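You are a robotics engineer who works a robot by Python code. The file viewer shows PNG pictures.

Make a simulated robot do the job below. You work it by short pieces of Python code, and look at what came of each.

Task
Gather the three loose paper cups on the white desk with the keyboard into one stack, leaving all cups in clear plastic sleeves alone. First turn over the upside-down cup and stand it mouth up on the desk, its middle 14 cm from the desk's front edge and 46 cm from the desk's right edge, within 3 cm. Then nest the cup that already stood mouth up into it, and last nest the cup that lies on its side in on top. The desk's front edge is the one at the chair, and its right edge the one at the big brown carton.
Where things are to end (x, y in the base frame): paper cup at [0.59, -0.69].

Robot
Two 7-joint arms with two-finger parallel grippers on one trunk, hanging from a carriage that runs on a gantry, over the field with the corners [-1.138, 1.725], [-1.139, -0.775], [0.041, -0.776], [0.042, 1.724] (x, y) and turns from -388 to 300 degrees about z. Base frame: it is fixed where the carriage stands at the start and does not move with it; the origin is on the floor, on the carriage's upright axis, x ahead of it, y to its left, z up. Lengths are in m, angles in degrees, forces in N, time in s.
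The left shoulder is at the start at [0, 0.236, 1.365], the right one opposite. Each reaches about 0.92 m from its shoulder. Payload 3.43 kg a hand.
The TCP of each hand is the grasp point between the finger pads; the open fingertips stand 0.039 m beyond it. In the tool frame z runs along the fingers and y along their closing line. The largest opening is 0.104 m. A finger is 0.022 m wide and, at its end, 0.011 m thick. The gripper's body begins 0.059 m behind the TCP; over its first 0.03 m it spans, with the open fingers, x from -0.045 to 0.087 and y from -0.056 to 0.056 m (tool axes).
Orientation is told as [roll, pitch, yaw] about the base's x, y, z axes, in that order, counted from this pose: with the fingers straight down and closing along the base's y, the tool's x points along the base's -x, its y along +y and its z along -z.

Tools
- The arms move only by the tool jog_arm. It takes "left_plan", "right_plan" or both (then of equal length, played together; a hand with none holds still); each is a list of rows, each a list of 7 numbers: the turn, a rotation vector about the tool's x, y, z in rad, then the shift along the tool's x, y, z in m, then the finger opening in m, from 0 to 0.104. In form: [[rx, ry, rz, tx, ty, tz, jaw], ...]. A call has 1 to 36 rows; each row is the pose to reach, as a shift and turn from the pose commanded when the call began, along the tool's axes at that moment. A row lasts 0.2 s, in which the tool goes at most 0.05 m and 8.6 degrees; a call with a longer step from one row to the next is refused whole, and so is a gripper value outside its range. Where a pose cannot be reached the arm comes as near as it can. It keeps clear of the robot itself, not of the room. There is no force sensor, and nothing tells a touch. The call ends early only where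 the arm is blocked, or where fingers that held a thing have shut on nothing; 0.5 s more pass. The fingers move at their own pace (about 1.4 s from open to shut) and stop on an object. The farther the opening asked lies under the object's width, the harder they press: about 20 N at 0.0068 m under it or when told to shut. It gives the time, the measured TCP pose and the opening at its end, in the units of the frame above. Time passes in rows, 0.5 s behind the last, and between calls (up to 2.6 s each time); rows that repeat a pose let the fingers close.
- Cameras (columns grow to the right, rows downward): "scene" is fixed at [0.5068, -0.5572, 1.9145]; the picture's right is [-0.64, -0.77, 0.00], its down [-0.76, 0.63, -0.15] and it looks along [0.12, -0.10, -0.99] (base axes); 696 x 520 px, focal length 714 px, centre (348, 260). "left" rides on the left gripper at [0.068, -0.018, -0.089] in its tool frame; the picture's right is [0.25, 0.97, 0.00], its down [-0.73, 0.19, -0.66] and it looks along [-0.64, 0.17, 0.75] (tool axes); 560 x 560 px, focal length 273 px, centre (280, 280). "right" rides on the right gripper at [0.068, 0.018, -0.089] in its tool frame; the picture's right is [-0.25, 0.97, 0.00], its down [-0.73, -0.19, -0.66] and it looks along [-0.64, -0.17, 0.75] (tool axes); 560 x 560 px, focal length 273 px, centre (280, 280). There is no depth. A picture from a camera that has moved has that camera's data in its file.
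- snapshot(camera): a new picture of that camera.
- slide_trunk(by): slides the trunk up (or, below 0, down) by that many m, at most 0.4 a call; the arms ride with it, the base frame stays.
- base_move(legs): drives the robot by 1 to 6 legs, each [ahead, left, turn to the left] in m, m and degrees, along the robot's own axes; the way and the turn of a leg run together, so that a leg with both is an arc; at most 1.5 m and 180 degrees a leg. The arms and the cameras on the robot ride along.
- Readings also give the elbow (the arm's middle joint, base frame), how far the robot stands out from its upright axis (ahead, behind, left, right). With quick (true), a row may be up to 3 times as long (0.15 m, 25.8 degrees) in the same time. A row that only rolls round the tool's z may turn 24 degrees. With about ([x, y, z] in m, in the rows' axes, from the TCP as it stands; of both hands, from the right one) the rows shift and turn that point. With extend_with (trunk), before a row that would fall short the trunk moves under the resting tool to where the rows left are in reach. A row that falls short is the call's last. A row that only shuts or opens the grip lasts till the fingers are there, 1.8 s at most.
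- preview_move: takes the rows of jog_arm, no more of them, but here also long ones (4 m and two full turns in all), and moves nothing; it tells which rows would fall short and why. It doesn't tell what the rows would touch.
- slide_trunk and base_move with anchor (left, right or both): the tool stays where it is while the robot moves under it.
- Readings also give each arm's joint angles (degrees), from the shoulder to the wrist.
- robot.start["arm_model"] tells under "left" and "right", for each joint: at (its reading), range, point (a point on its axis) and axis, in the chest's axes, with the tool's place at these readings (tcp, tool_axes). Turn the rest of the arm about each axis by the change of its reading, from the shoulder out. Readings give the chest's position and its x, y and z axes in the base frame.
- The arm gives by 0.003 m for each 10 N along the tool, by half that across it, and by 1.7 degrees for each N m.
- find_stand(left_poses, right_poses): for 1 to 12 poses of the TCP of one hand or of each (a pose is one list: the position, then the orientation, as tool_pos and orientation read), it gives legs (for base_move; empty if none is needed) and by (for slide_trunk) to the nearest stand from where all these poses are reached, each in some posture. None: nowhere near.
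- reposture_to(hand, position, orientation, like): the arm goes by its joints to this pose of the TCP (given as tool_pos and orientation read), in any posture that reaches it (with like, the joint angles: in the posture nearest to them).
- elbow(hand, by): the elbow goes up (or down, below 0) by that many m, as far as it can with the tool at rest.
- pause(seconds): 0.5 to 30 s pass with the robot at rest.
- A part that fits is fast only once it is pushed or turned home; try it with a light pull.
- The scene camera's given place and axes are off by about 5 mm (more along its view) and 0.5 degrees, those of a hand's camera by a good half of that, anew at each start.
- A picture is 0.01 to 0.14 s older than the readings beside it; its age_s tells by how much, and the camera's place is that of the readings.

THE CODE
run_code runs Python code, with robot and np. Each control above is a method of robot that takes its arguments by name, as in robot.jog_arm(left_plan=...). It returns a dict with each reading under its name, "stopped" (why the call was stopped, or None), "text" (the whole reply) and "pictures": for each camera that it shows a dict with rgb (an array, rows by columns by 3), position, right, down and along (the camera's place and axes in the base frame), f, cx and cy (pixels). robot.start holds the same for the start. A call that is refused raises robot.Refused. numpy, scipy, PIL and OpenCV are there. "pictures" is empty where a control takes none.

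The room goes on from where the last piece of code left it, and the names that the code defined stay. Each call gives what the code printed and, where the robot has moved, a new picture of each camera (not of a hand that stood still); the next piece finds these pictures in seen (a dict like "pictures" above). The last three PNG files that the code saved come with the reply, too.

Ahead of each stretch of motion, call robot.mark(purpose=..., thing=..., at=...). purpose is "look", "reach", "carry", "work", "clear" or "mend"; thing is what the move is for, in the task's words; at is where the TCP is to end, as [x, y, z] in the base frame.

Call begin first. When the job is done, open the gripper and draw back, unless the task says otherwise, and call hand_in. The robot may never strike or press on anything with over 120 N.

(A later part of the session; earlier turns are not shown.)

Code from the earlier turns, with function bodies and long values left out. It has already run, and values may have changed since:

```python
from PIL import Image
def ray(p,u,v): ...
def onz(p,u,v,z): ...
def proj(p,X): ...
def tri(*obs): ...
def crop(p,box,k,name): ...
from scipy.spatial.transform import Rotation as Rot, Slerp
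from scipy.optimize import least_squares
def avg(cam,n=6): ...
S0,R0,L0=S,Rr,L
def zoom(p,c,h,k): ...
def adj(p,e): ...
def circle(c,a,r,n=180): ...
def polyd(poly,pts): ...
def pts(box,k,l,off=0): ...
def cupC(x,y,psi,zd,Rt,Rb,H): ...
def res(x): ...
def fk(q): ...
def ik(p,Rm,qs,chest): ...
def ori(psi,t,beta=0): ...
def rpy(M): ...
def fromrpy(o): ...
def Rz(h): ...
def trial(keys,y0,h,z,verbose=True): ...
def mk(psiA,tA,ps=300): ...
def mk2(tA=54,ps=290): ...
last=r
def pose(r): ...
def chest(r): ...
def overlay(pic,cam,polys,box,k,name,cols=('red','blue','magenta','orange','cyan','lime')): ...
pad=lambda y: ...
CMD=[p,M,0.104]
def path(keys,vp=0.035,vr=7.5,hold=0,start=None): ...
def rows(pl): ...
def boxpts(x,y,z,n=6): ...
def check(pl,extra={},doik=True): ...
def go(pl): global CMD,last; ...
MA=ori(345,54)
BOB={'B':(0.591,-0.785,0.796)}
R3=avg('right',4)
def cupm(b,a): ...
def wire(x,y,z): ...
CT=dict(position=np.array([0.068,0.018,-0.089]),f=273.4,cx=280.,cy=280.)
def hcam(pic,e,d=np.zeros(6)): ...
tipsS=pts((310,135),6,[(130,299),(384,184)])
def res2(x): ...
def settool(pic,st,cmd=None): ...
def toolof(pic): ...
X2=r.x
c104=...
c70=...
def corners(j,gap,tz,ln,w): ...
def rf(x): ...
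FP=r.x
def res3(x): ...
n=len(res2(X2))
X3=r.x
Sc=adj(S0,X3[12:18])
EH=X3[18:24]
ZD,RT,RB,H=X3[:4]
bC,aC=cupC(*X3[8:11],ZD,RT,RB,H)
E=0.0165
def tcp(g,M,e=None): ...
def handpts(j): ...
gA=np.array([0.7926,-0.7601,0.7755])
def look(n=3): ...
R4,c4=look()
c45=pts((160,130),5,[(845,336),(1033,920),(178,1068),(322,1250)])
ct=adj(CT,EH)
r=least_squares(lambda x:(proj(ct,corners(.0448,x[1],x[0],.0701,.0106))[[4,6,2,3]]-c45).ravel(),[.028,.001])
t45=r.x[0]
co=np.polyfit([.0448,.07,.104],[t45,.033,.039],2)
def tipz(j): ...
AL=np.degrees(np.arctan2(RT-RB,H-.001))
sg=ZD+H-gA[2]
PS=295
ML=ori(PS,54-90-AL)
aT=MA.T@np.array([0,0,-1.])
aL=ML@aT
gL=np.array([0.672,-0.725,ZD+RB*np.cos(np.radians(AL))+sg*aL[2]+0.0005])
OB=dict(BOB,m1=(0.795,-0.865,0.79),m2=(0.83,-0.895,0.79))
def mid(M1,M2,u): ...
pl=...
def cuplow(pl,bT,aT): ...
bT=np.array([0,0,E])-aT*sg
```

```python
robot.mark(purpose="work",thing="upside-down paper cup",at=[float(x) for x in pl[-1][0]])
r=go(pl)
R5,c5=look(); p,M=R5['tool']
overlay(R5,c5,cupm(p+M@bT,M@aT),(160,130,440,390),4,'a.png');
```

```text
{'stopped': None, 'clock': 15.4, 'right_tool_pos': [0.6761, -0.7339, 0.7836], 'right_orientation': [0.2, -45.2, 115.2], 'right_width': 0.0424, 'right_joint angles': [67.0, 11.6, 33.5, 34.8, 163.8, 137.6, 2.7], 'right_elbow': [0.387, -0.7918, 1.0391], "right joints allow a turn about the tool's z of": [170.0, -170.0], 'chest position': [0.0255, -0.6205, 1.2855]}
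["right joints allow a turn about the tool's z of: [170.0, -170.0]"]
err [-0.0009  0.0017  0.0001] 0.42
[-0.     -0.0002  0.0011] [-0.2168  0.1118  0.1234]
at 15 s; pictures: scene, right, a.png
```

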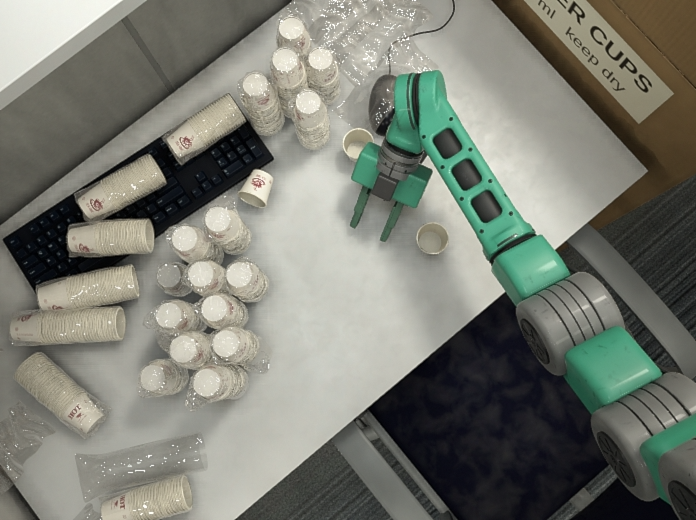

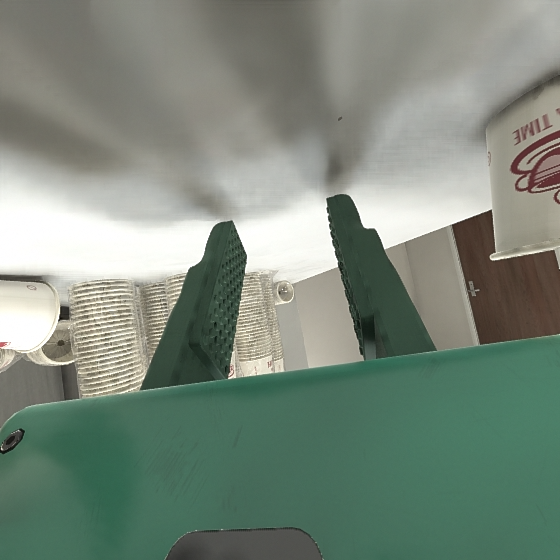

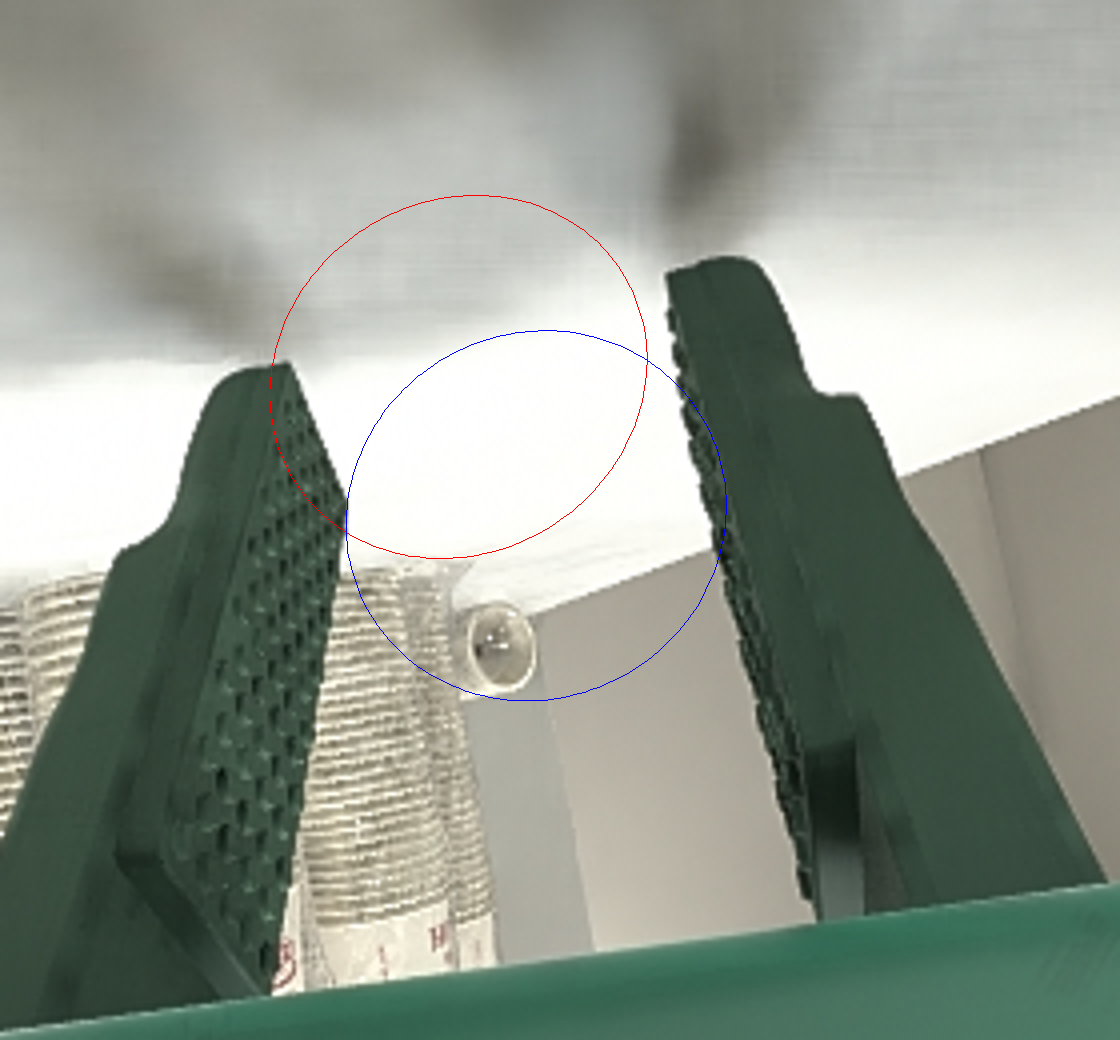

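```python
S5=avg('scene',5)
W=Image.new('RGB',(1600,800)); W.paste(overlay(S5,Sc,[],(320,105,400,185),10,None),(0,0))
d=np.clip(128+(S5['rgb'].astype(float)-S0['rgb'])*2,0,255).astype(np.uint8)
W.paste(Image.fromarray(d).crop((220,0,420,200)).resize((800,800),Image.BICUBIC),(800,0)); W.save('a.png')
print(onz(Sc,358,143,ZD+H))
```

```text
[ 0.7874 -0.7932  0.797 ]
at 15 s; pictures: a.png
```

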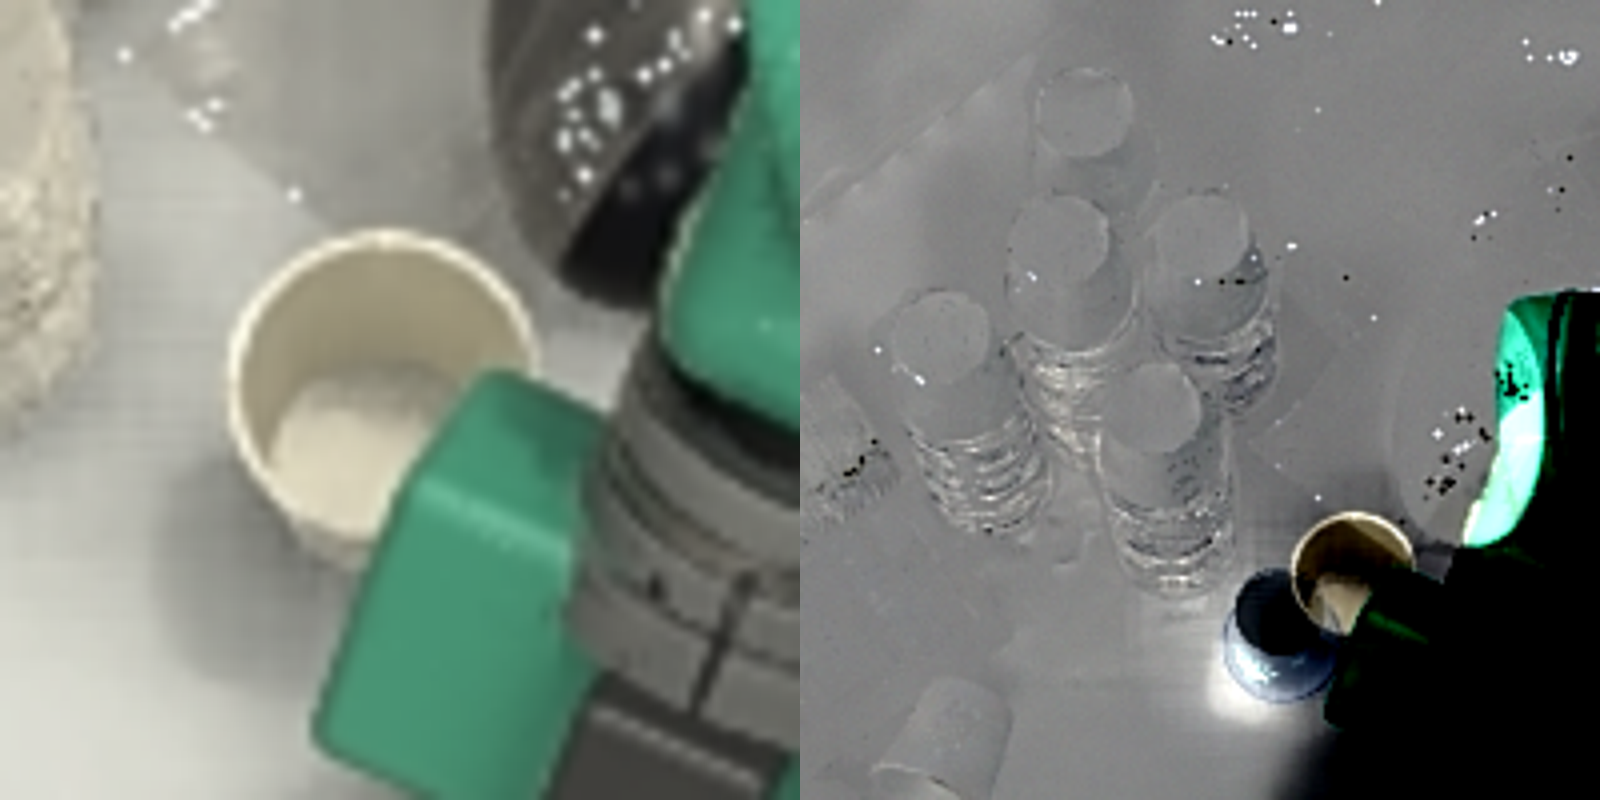

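```python
P=pts((320,105),10,[(226,385),(270,273),(385,226),(495,270),(541,360),(262,485),(345,541)])
r=least_squares(lambda x:polyd(proj(Sc,circle([x[0],x[1],ZD+H-.001],[0,0,1],RT)),P)-.2,[.787,-.794]); print(r.x,r.fun); A2=r.x
E=0.011
gA2=np.array([A2[0],A2[1],ZD+H-.001]); MA2=ori(345,24)
pre=gA2-MA2[:,2]*0.05
pl=path([((0.675,-0.73,0.81),mid(ML,MA2,0.2),0.055),((0.72,-0.76,0.845),mid(ML,MA2,0.7),0.066),(pre,MA2,0.066)],vr=8)
check(pl,dict(OB,A=(A2[0],A2[1],0.797))); print(robot.preview_move(right_plan=rows(pl))['text'])
pl2=path([(gA2,MA2,0.066)],vp=0.02,start=pl[-1]); check(pl+pl2,OB)
```

```text
[ 0.7867 -0.7934] [-0.269   0.1692  0.3659  0.1898 -0.152  -0.0165  0.6217]
12 rows; lowest (np.float64(0.7638), 'tip', 0) {'t1': (0.033, 'tip', 11), 'B': (0.028, 'fing', 1), 'm1': (0.03, 'cam', 0), 'A': (0.023, 'body', 0)}
ik err 0.0 min [ 55. -11.  36.  38. 144.  94. -14.] max [ 66.   9.  49.  71. 161. 140.   1.] elbow x 0.302
every row is in reach
16 rows; lowest (np.float64(0.7638), 'tip', 0) {'t1': (0.013, 'tip', 15), 't4': (0.042, 'cam', 15), 'B': (0.028, 'fing', 1), 'm1': (-0.005, 'tip', 15), 'm2': (0.036, 'tip', 15)}
ik err 0.0 min [ 55. -11.  35.  38. 144.  86. -14.] max [ 66.   9.  49.  71. 161. 140.   1.] elbow x 0.302
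at 15 s; pictures: scene
```

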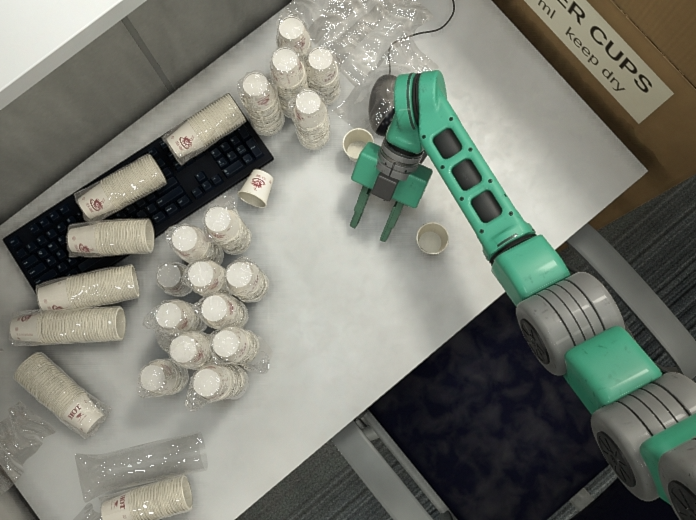

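```python
E=0.014; MA2=ori(340,24); pre=gA2-MA2[:,2]*0.04
pl=path([((0.675,-0.73,0.81),mid(ML,MA2,0.2),0.055),((0.72,-0.76,0.845),mid(ML,MA2,0.7),0.063),(pre,MA2,0.063)],vr=8)
pl2=path([(gA2,MA2,0.063)],vp=0.02,start=pl[-1]); check(pl+pl2,OB)
robot.mark(purpose="mend",thing="formerly upside-down paper cup",at=[float(x) for x in tcp(gA2,MA2)])
r=go(pl); R6,c6=look()
pg=tcp(gA2,MA2)
tipw=lambda j,p,M:[w@M.T+p for sgn in(1,-1) for w in wire((-.011,.011),(sgn*j/2,sgn*(j/2+.011)),(tipz(j),0))[:1]]
overlay(R6,c6,cupm([A2[0],A2[1],ZD],[0,0,1])+tipw(.063,pg,MA2),(110,80,470,390),4,'a.png');
```

```text
15 rows; lowest (np.float64(0.7646), 'tip', 0) {'t1': (0.012, 'tip', 14), 't4': (0.044, 'cam', 14), 'B': (0.028, 'fing', 1), 'm1': (-0.002, 'tip', 14), 'm2': (0.041, 'tip', 14)}
ik err 0.0 min [ 54. -11.  36.  39. 142.  87.  -9.] max [ 66.   9.  50.  69. 161. 140.   1.] elbow x 0.307
{'stopped': None, 'clock': 18.4, 'right_tool_pos': [0.7665, -0.7842, 0.8453], 'right_orientation': [0.1, 24.2, 160.4], 'right_width': 0.0623, 'right_joint angles': [54.2, -10.9, 44.4, 66.6, 144.0, 92.5, -7.4], 'right_elbow': [0.3065, -0.7585, 1.0124], "right joints allow a turn about the tool's z of": [180.0, -170.0], 'chest position': [0.0256, -0.6206, 1.2856]}
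["right joints allow a turn about the tool's z of: [180.0, -170.0]"]
err [ 0.0004  0.0017 -0.    ] 0.42
[ 0.001  -0.0001  0.0003] [ 0.0044  0.1276 -0.0006]
at 18 s; pictures: scene, right, a.png
```

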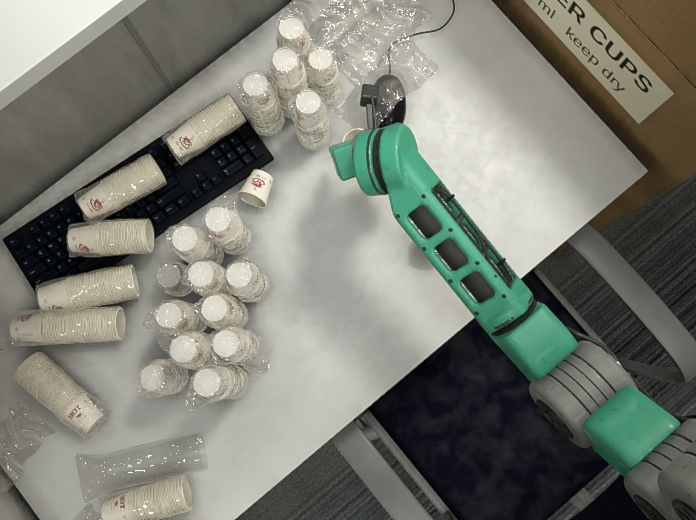

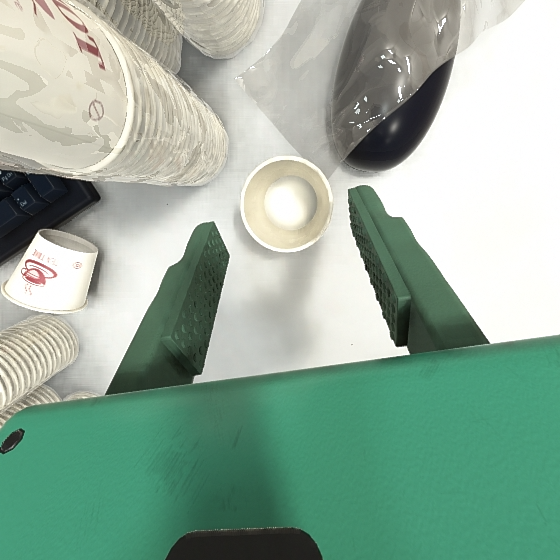

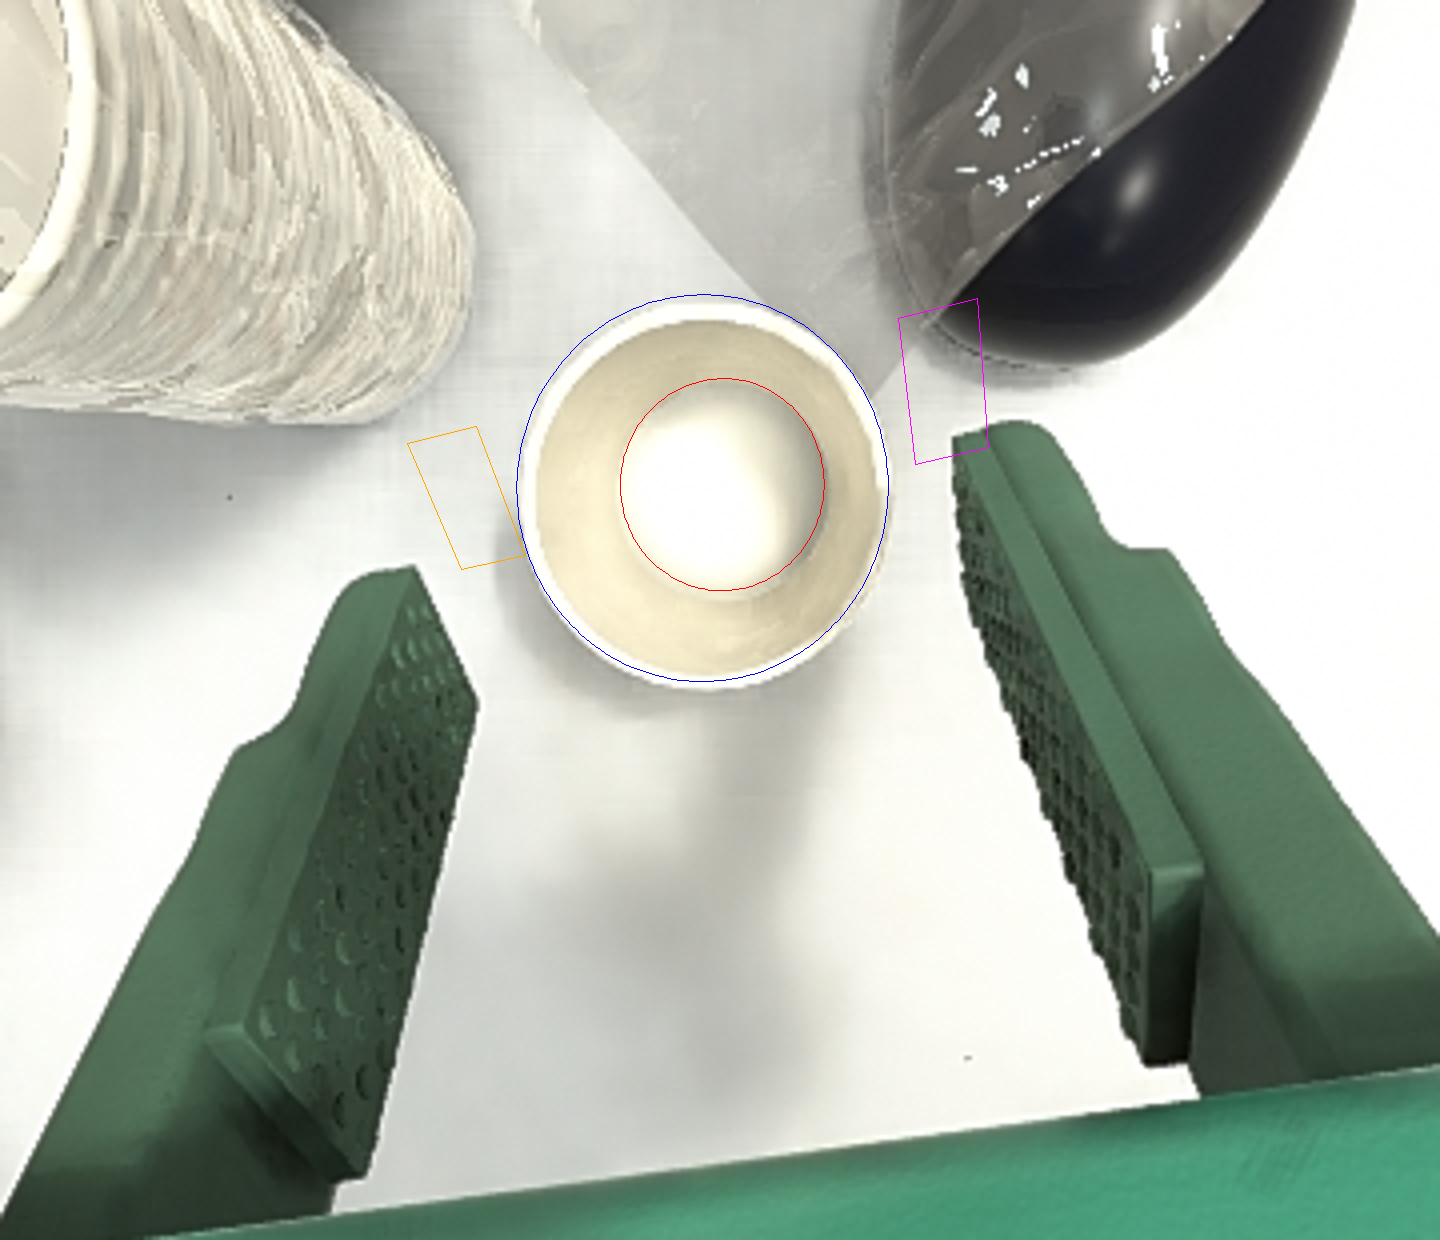

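```python
def blend(k=0.5):
    pm,Mm=pose(last); CMD[0]=CMD[0]+k*(pm-CMD[0]); CMD[1]=mid(CMD[1],Mm,k)
blend()
def fitrim(cam,P,z,x0):
    r=least_squares(lambda x:polyd(proj(cam,circle([x[0],x[1],z],[0,0,1],RT)),P)-.2,x0); return r.x,r.fun.round(1)
P=pts((110,80),4,[(518,493),(705,301),(890,493),(705,691),(575,355),(838,358),(572,630),(835,632)])
A2,f=fitrim(c6,P,ZD+H-.001,A2); print(A2,f)
gA2=np.array([A2[0],A2[1],ZD+H-.001])
pl=path([(gA2,MA2,0.063)],vp=0.018); pl+=[(pl[-1][0],MA2,0.047)]
r=go(pl); R7,c7=look()
overlay(R7,c7,cupm([A2[0],A2[1],ZD],[0,0,1]),(160,130,440,390),4,'a.png');
```

```text
[ 0.7858 -0.7931] [ 0.1  0.1 -0.1  0.7  0.2  0.3 -0.2 -0.1]
{'stopped': None, 'clock': 20.4, 'right_tool_pos': [0.7797, -0.7919, 0.811], 'right_orientation': [0.1, 24.0, 159.7], 'right_width': 0.0484, 'right_joint angles': [54.9, -6.5, 39.8, 61.7, 146.5, 86.1, -4.2], 'right_elbow': [0.3183, -0.758, 1.0104], "right joints allow a turn about the tool's z of": [180.0, -170.0], 'chest position': [0.0256, -0.6206, 1.2856]}
["right joints allow a turn about the tool's z of: [180.0, -170.0]"]
err [-0.0008 -0.0007  0.0022] 0.35
[-0.0011  0.0011 -0.0004] [-0.0057  0.0299 -0.1699]
at 20 s; pictures: scene, right, a.png
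```

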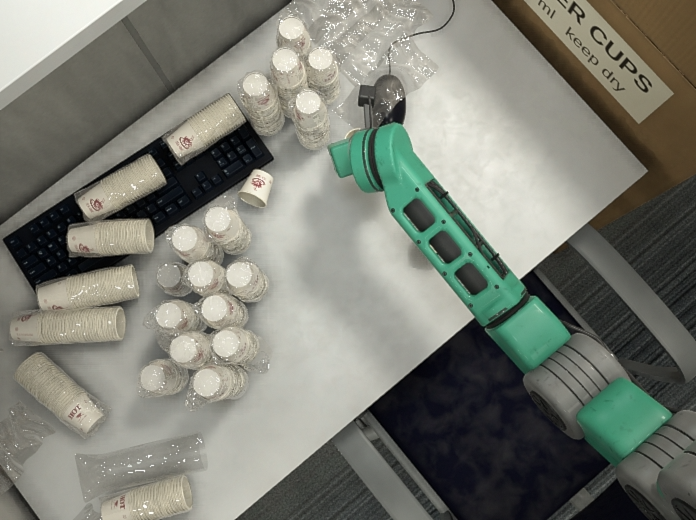

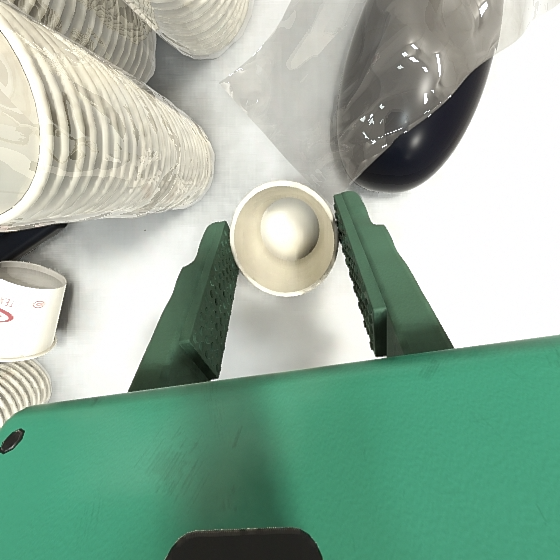

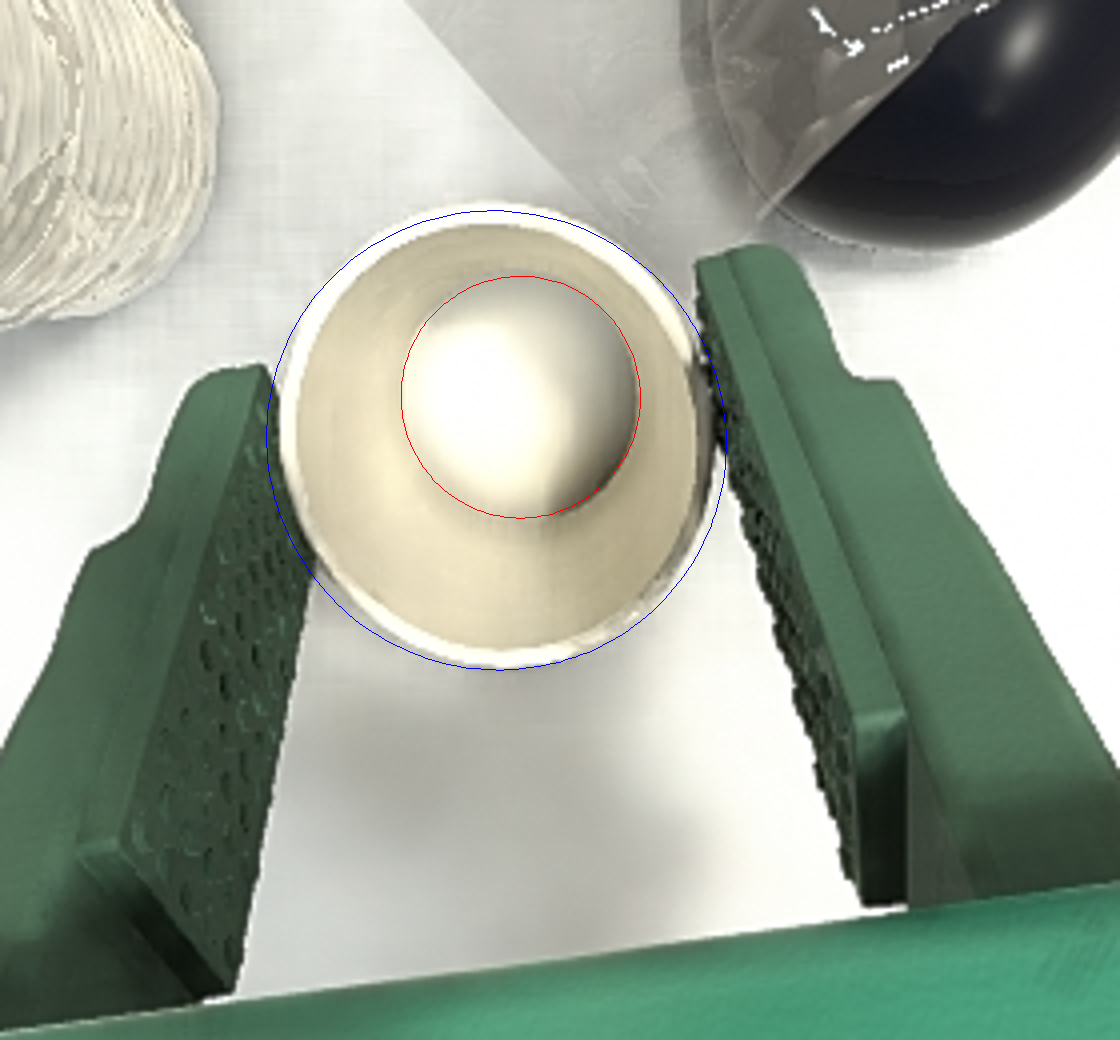

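```python
TG=np.array([0.590,-0.688]); MT=ori(295,24); gT=np.array([*TG,gA2[2]])
pl=path([(gA2+[-0.012,0.005,0.018],mid(MA2,MT,.03),0.047,0.4),(gT+[0.012,-0.005,0.018],mid(MA2,MT,.97),0.047),(gT+[0,0,0.0003],MT,0.047,0.3)],vp=0.028)
check(pl,OB); t=robot.preview_move(right_plan=rows(pl))['text']; print(t)
if 'every row' in t:
    robot.mark(purpose="carry",thing="formerly upside-down paper cup",at=[float(x) for x in pl[-1][0]])
    r=go(pl); R8,c8=look()
    overlay(R8,c8,cupm([*TG,ZD],[0,0,1])+cupm([*X3[6:8],ZD],[0,0,1]),(130,0,490,390),3,'a.png');
```

```text
13 rows; lowest (np.float64(0.7782), 'tip', 12) {'t1': (0.019, 'tip', 0), 't4': (0.049, 'cam', 0), 'B': (0.021, 'tip', 7), 'm1': (0.007, 'tip', 0), 'm2': (0.048, 'tip', 0)}
ik err 0.0 min [ 30. -30.  40.  63. 114.  87.  -5.] max [ 55.  -7.  43.  87. 146. 121.  46.] elbow x 0.207
every row is in reach
{'stopped': None, 'clock': 23.4, 'right_tool_pos': [0.588, -0.6813, 0.8097], 'right_orientation': [-0.1, 24.0, 114.9], 'right_width': 0.0479, 'right_joint angles': [29.7, -31.7, 44.7, 83.8, 115.9, 118.4, 47.1], 'right_elbow': [0.2066, -0.765, 1.001], "right joints allow a turn about the tool's z of": [130.0, -230.0], 'chest position': [0.0257, -0.6206, 1.2856]}
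["right joints allow a turn about the tool's z of: [130.0, -230.0]"]
err [0.0004 0.0015 0.0006] 0.11
[-0.0005 -0.0007  0.0001] [ 0.013   0.0793 -0.0341]
at 23 s; pictures: scene, right, a.png
```

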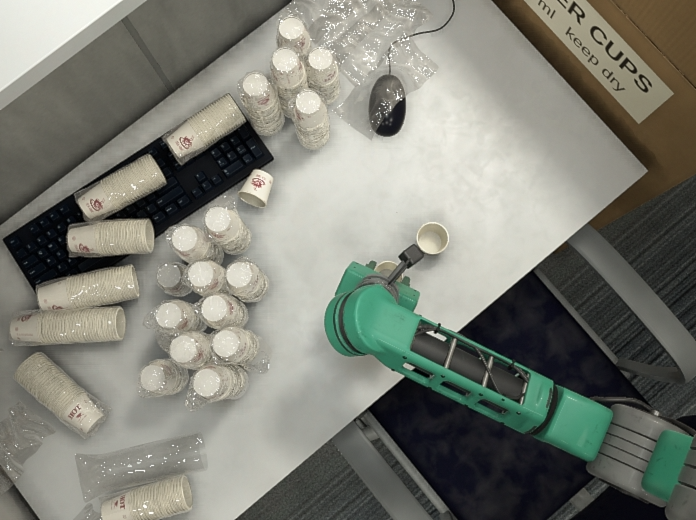

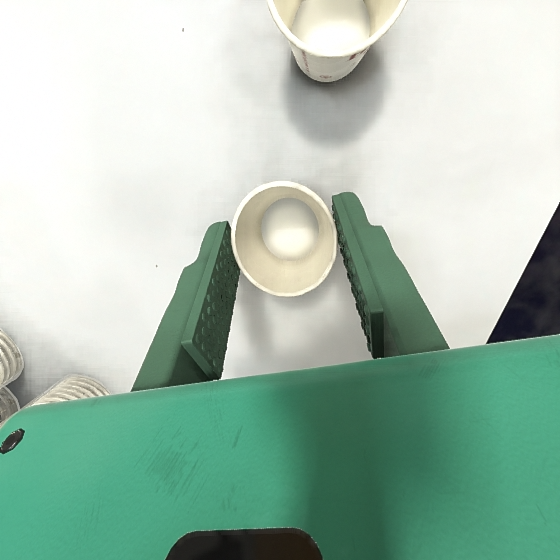

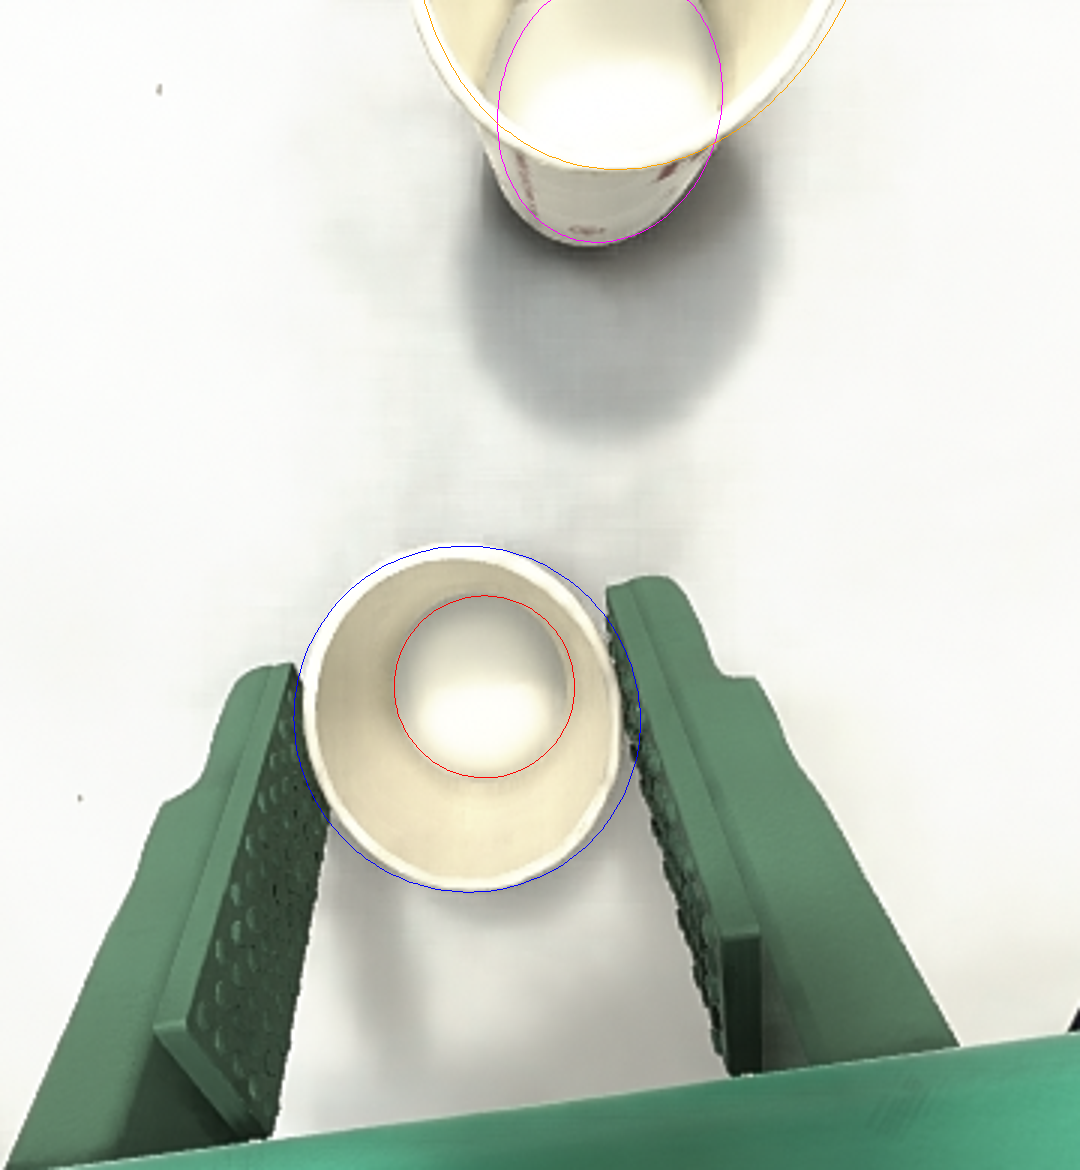

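```python
blend()
robot.mark(purpose="clear",thing="formerly upside-down paper cup",at=[float(x) for x in CMD[0]])
r=go([(CMD[0],CMD[1],0.064)])
R9,c9=look()
E=0.0205
B2=np.array([0.5918,-0.784]); gB=np.array([*B2,ZD+H-.001]); MB=ori(290,4)
pl=path([((0.590,-0.688,0.824),mid(MT,MB,.2),0.064,0.5),((0.591,-0.765,0.828),mid(MT,MB,.95),0.064),(gB-MB[:,2]*0.02,MB,0.064,0.5)],vp=0.03)
check(pl,dict(A=(*TG,0.797),B=(*B2,.797)))
robot.mark(purpose="reach",thing="paper cup that already stood mouth up",at=[float(x) for x in tcp(gB,MB)])
r=go(pl); R10,c10=look()
overlay(R9,c9,cupm([*TG,ZD],[0,0,1]),(190,150,390,330),5,'a.png');
overlay(R10,c10,cupm([*B2,ZD],[0,0,1])+cupm([*TG,ZD],[0,0,1]),(160,130,440,390),5,'b.png');
```

```text
{'stopped': None, 'clock': 24.2, 'right_tool_pos': [0.588, -0.6813, 0.8097], 'right_orientation': [-0.1, 24.0, 114.9], 'right_width': 0.0645, 'right_joint angles': [29.7, -31.7, 44.7, 83.8, 115.9, 118.4, 47.0], 'right_elbow': [0.2066, -0.765, 1.001], "right joints allow a turn about the tool's z of": [130.0, -230.0], 'chest position': [0.0256, -0.6206, 1.2856]}
["right joints allow a turn about the tool's z of: [130.0, -230.0]"]
err [0.0002 0.0008 0.0003] 0.05
[-0.0006 -0.001  -0.0001] [ 0.0096  0.1023 -0.02  ]
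8 rows; lowest (np.float64(0.7852), 'tip', 0) {'A': (0.003, 'tip', 0), 'B': (0.008, 'tip', 7)}
ik err 0.0 min [ 30. -33.  45.  85. 115. 120.  22.] max [ 56. -31.  48.  90. 131. 129.  45.] elbow x 0.205
{'stopped': None, 'clock': 26.2, 'right_tool_pos': [0.5898, -0.7825, 0.835], 'right_orientation': [0.2, 4.0, 109.9], 'right_width': 0.0645, 'right_joint angles': [56.3, -33.2, 49.4, 86.2, 131.7, 126.2, 23.0], 'right_elbow': [0.2088, -0.7579, 1.0074], "right joints allow a turn about the tool's z of": [150.0, -200.0], 'chest position': [0.0255, -0.6206, 1.2856]}
["right joints allow a turn about the tool's z of: [150.0, -200.0]"]
err [-0.001  -0.0012 -0.0014] 0.23
[-0.0009  0.0008 -0.0004] [ 0.1638  0.1522 -0.0577]
at 26 s; pictures: scene, right, a.png, b.png
```

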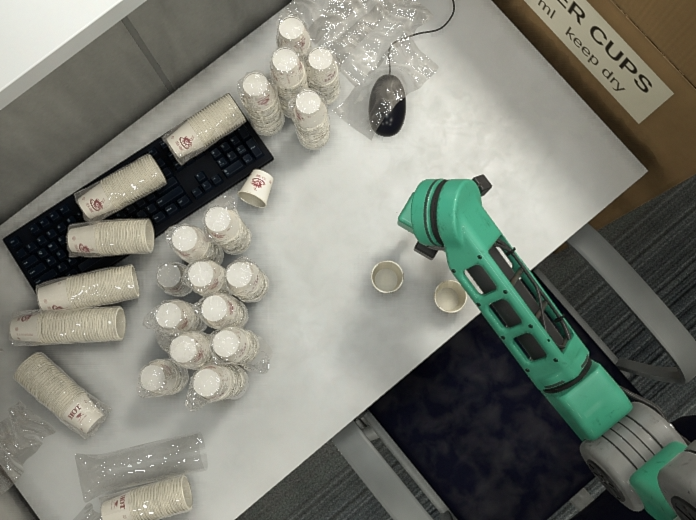

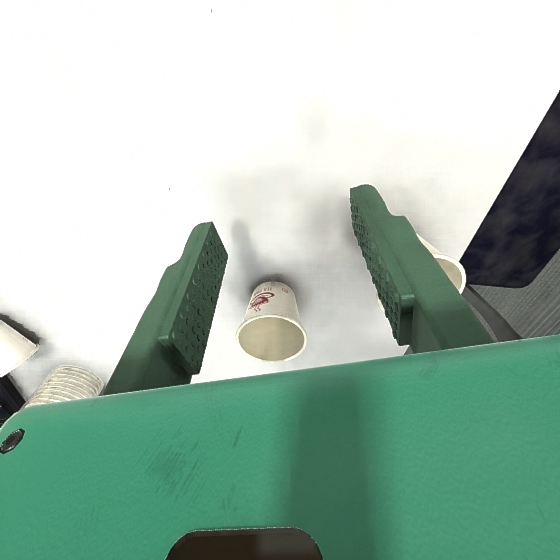

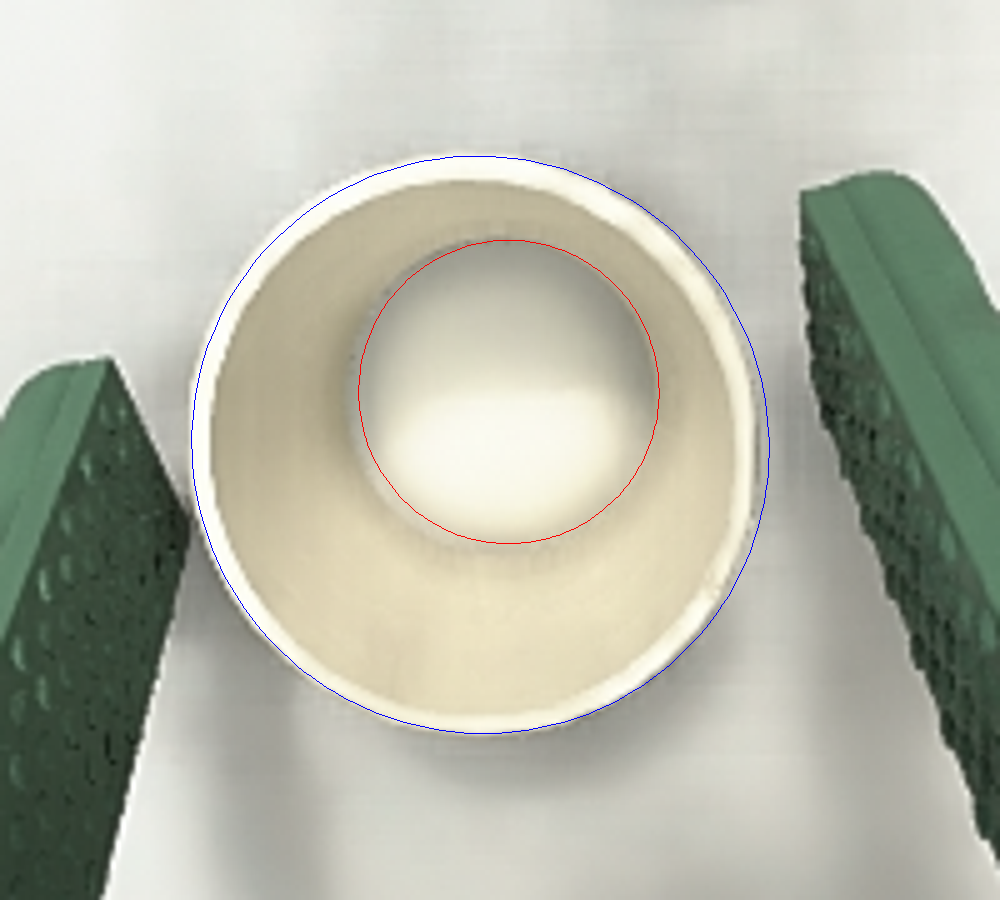

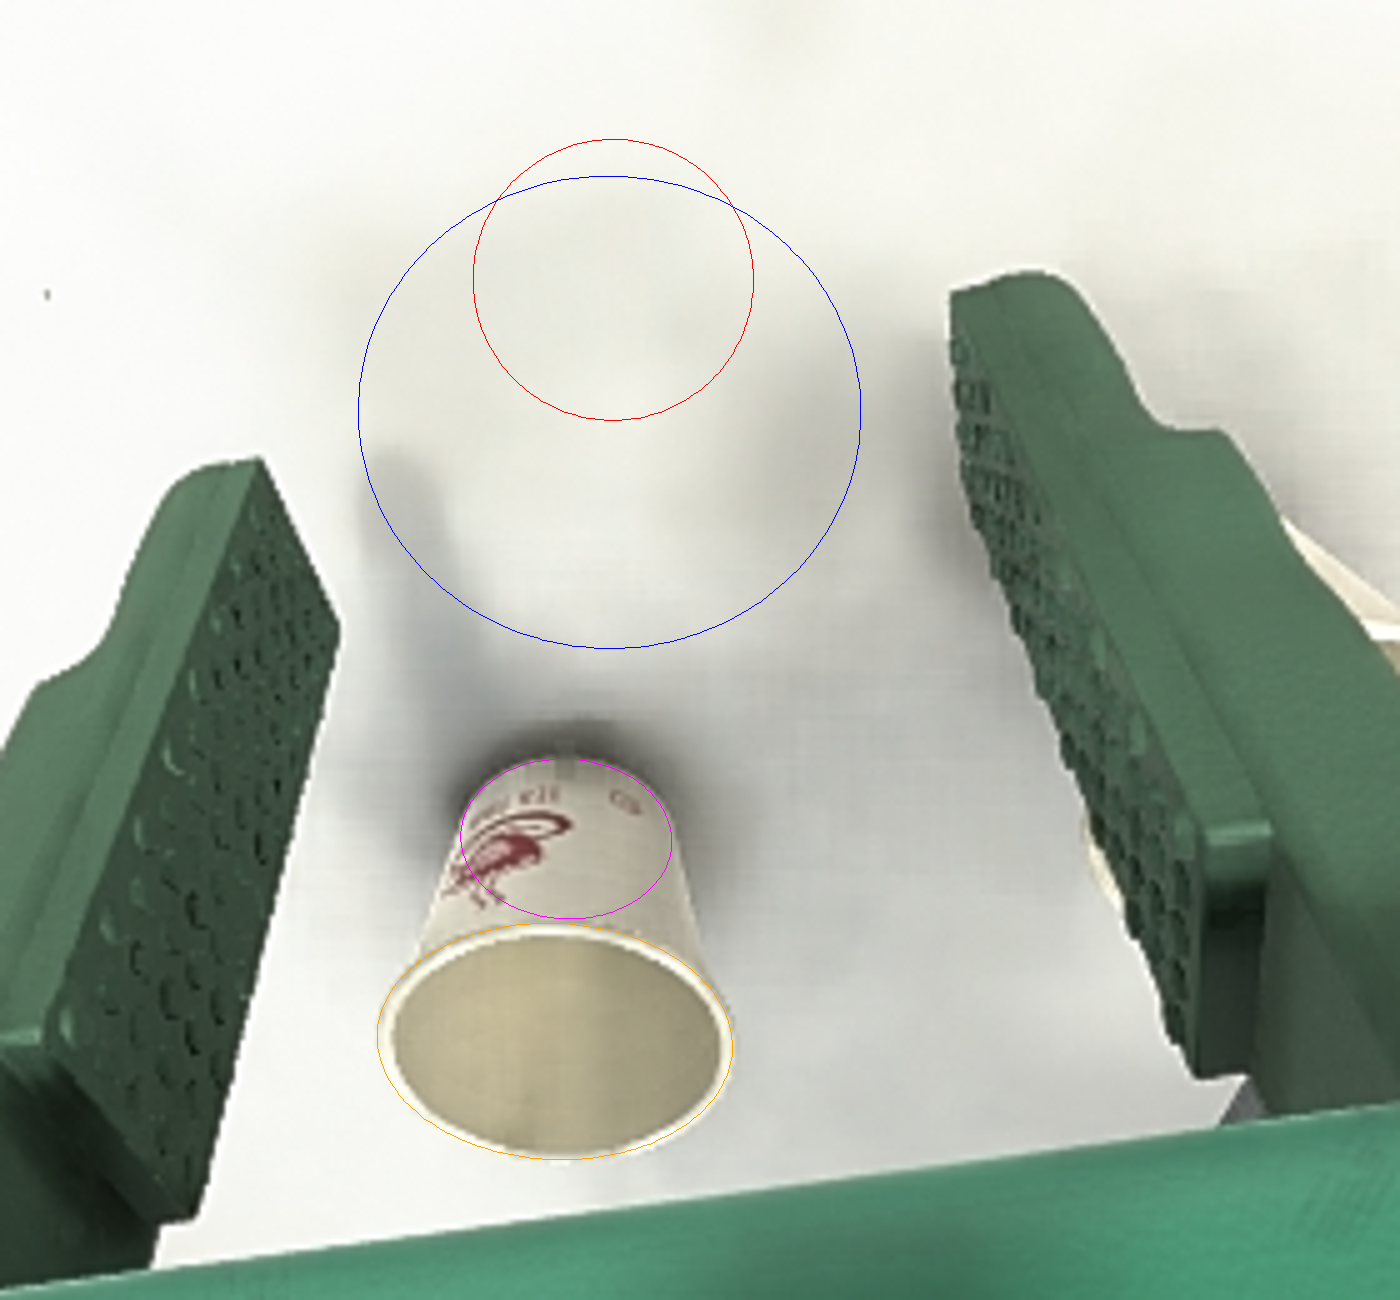

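```python
S10=avg('scene',5); R10b,c10b=look()
W=Image.new('RGB',(1680,560)); 
for i,P in enumerate((R9,R10,R10b)): W.paste(Image.fromarray(P['rgb']),(560*i,0))
W.save('a.png')
b=onz(Sc,450.5,297,ZD+H); print(b)
overlay(S10,Sc,cupm([*TG,ZD],[0,0,1])[1:],(360,220,480,330),9,'b.png')
overlay(R10b,c10b,cupm([b[0],b[1],ZD],[0,0,1]),(350,200,500,340),7,'c.png');
```

```text
[-0.0009  0.0008 -0.0004] [ 0.1638  0.1522 -0.0577]
[ 0.501  -0.7443  0.797 ]
at 26 s; pictures: a.png, b.png, c.png
```

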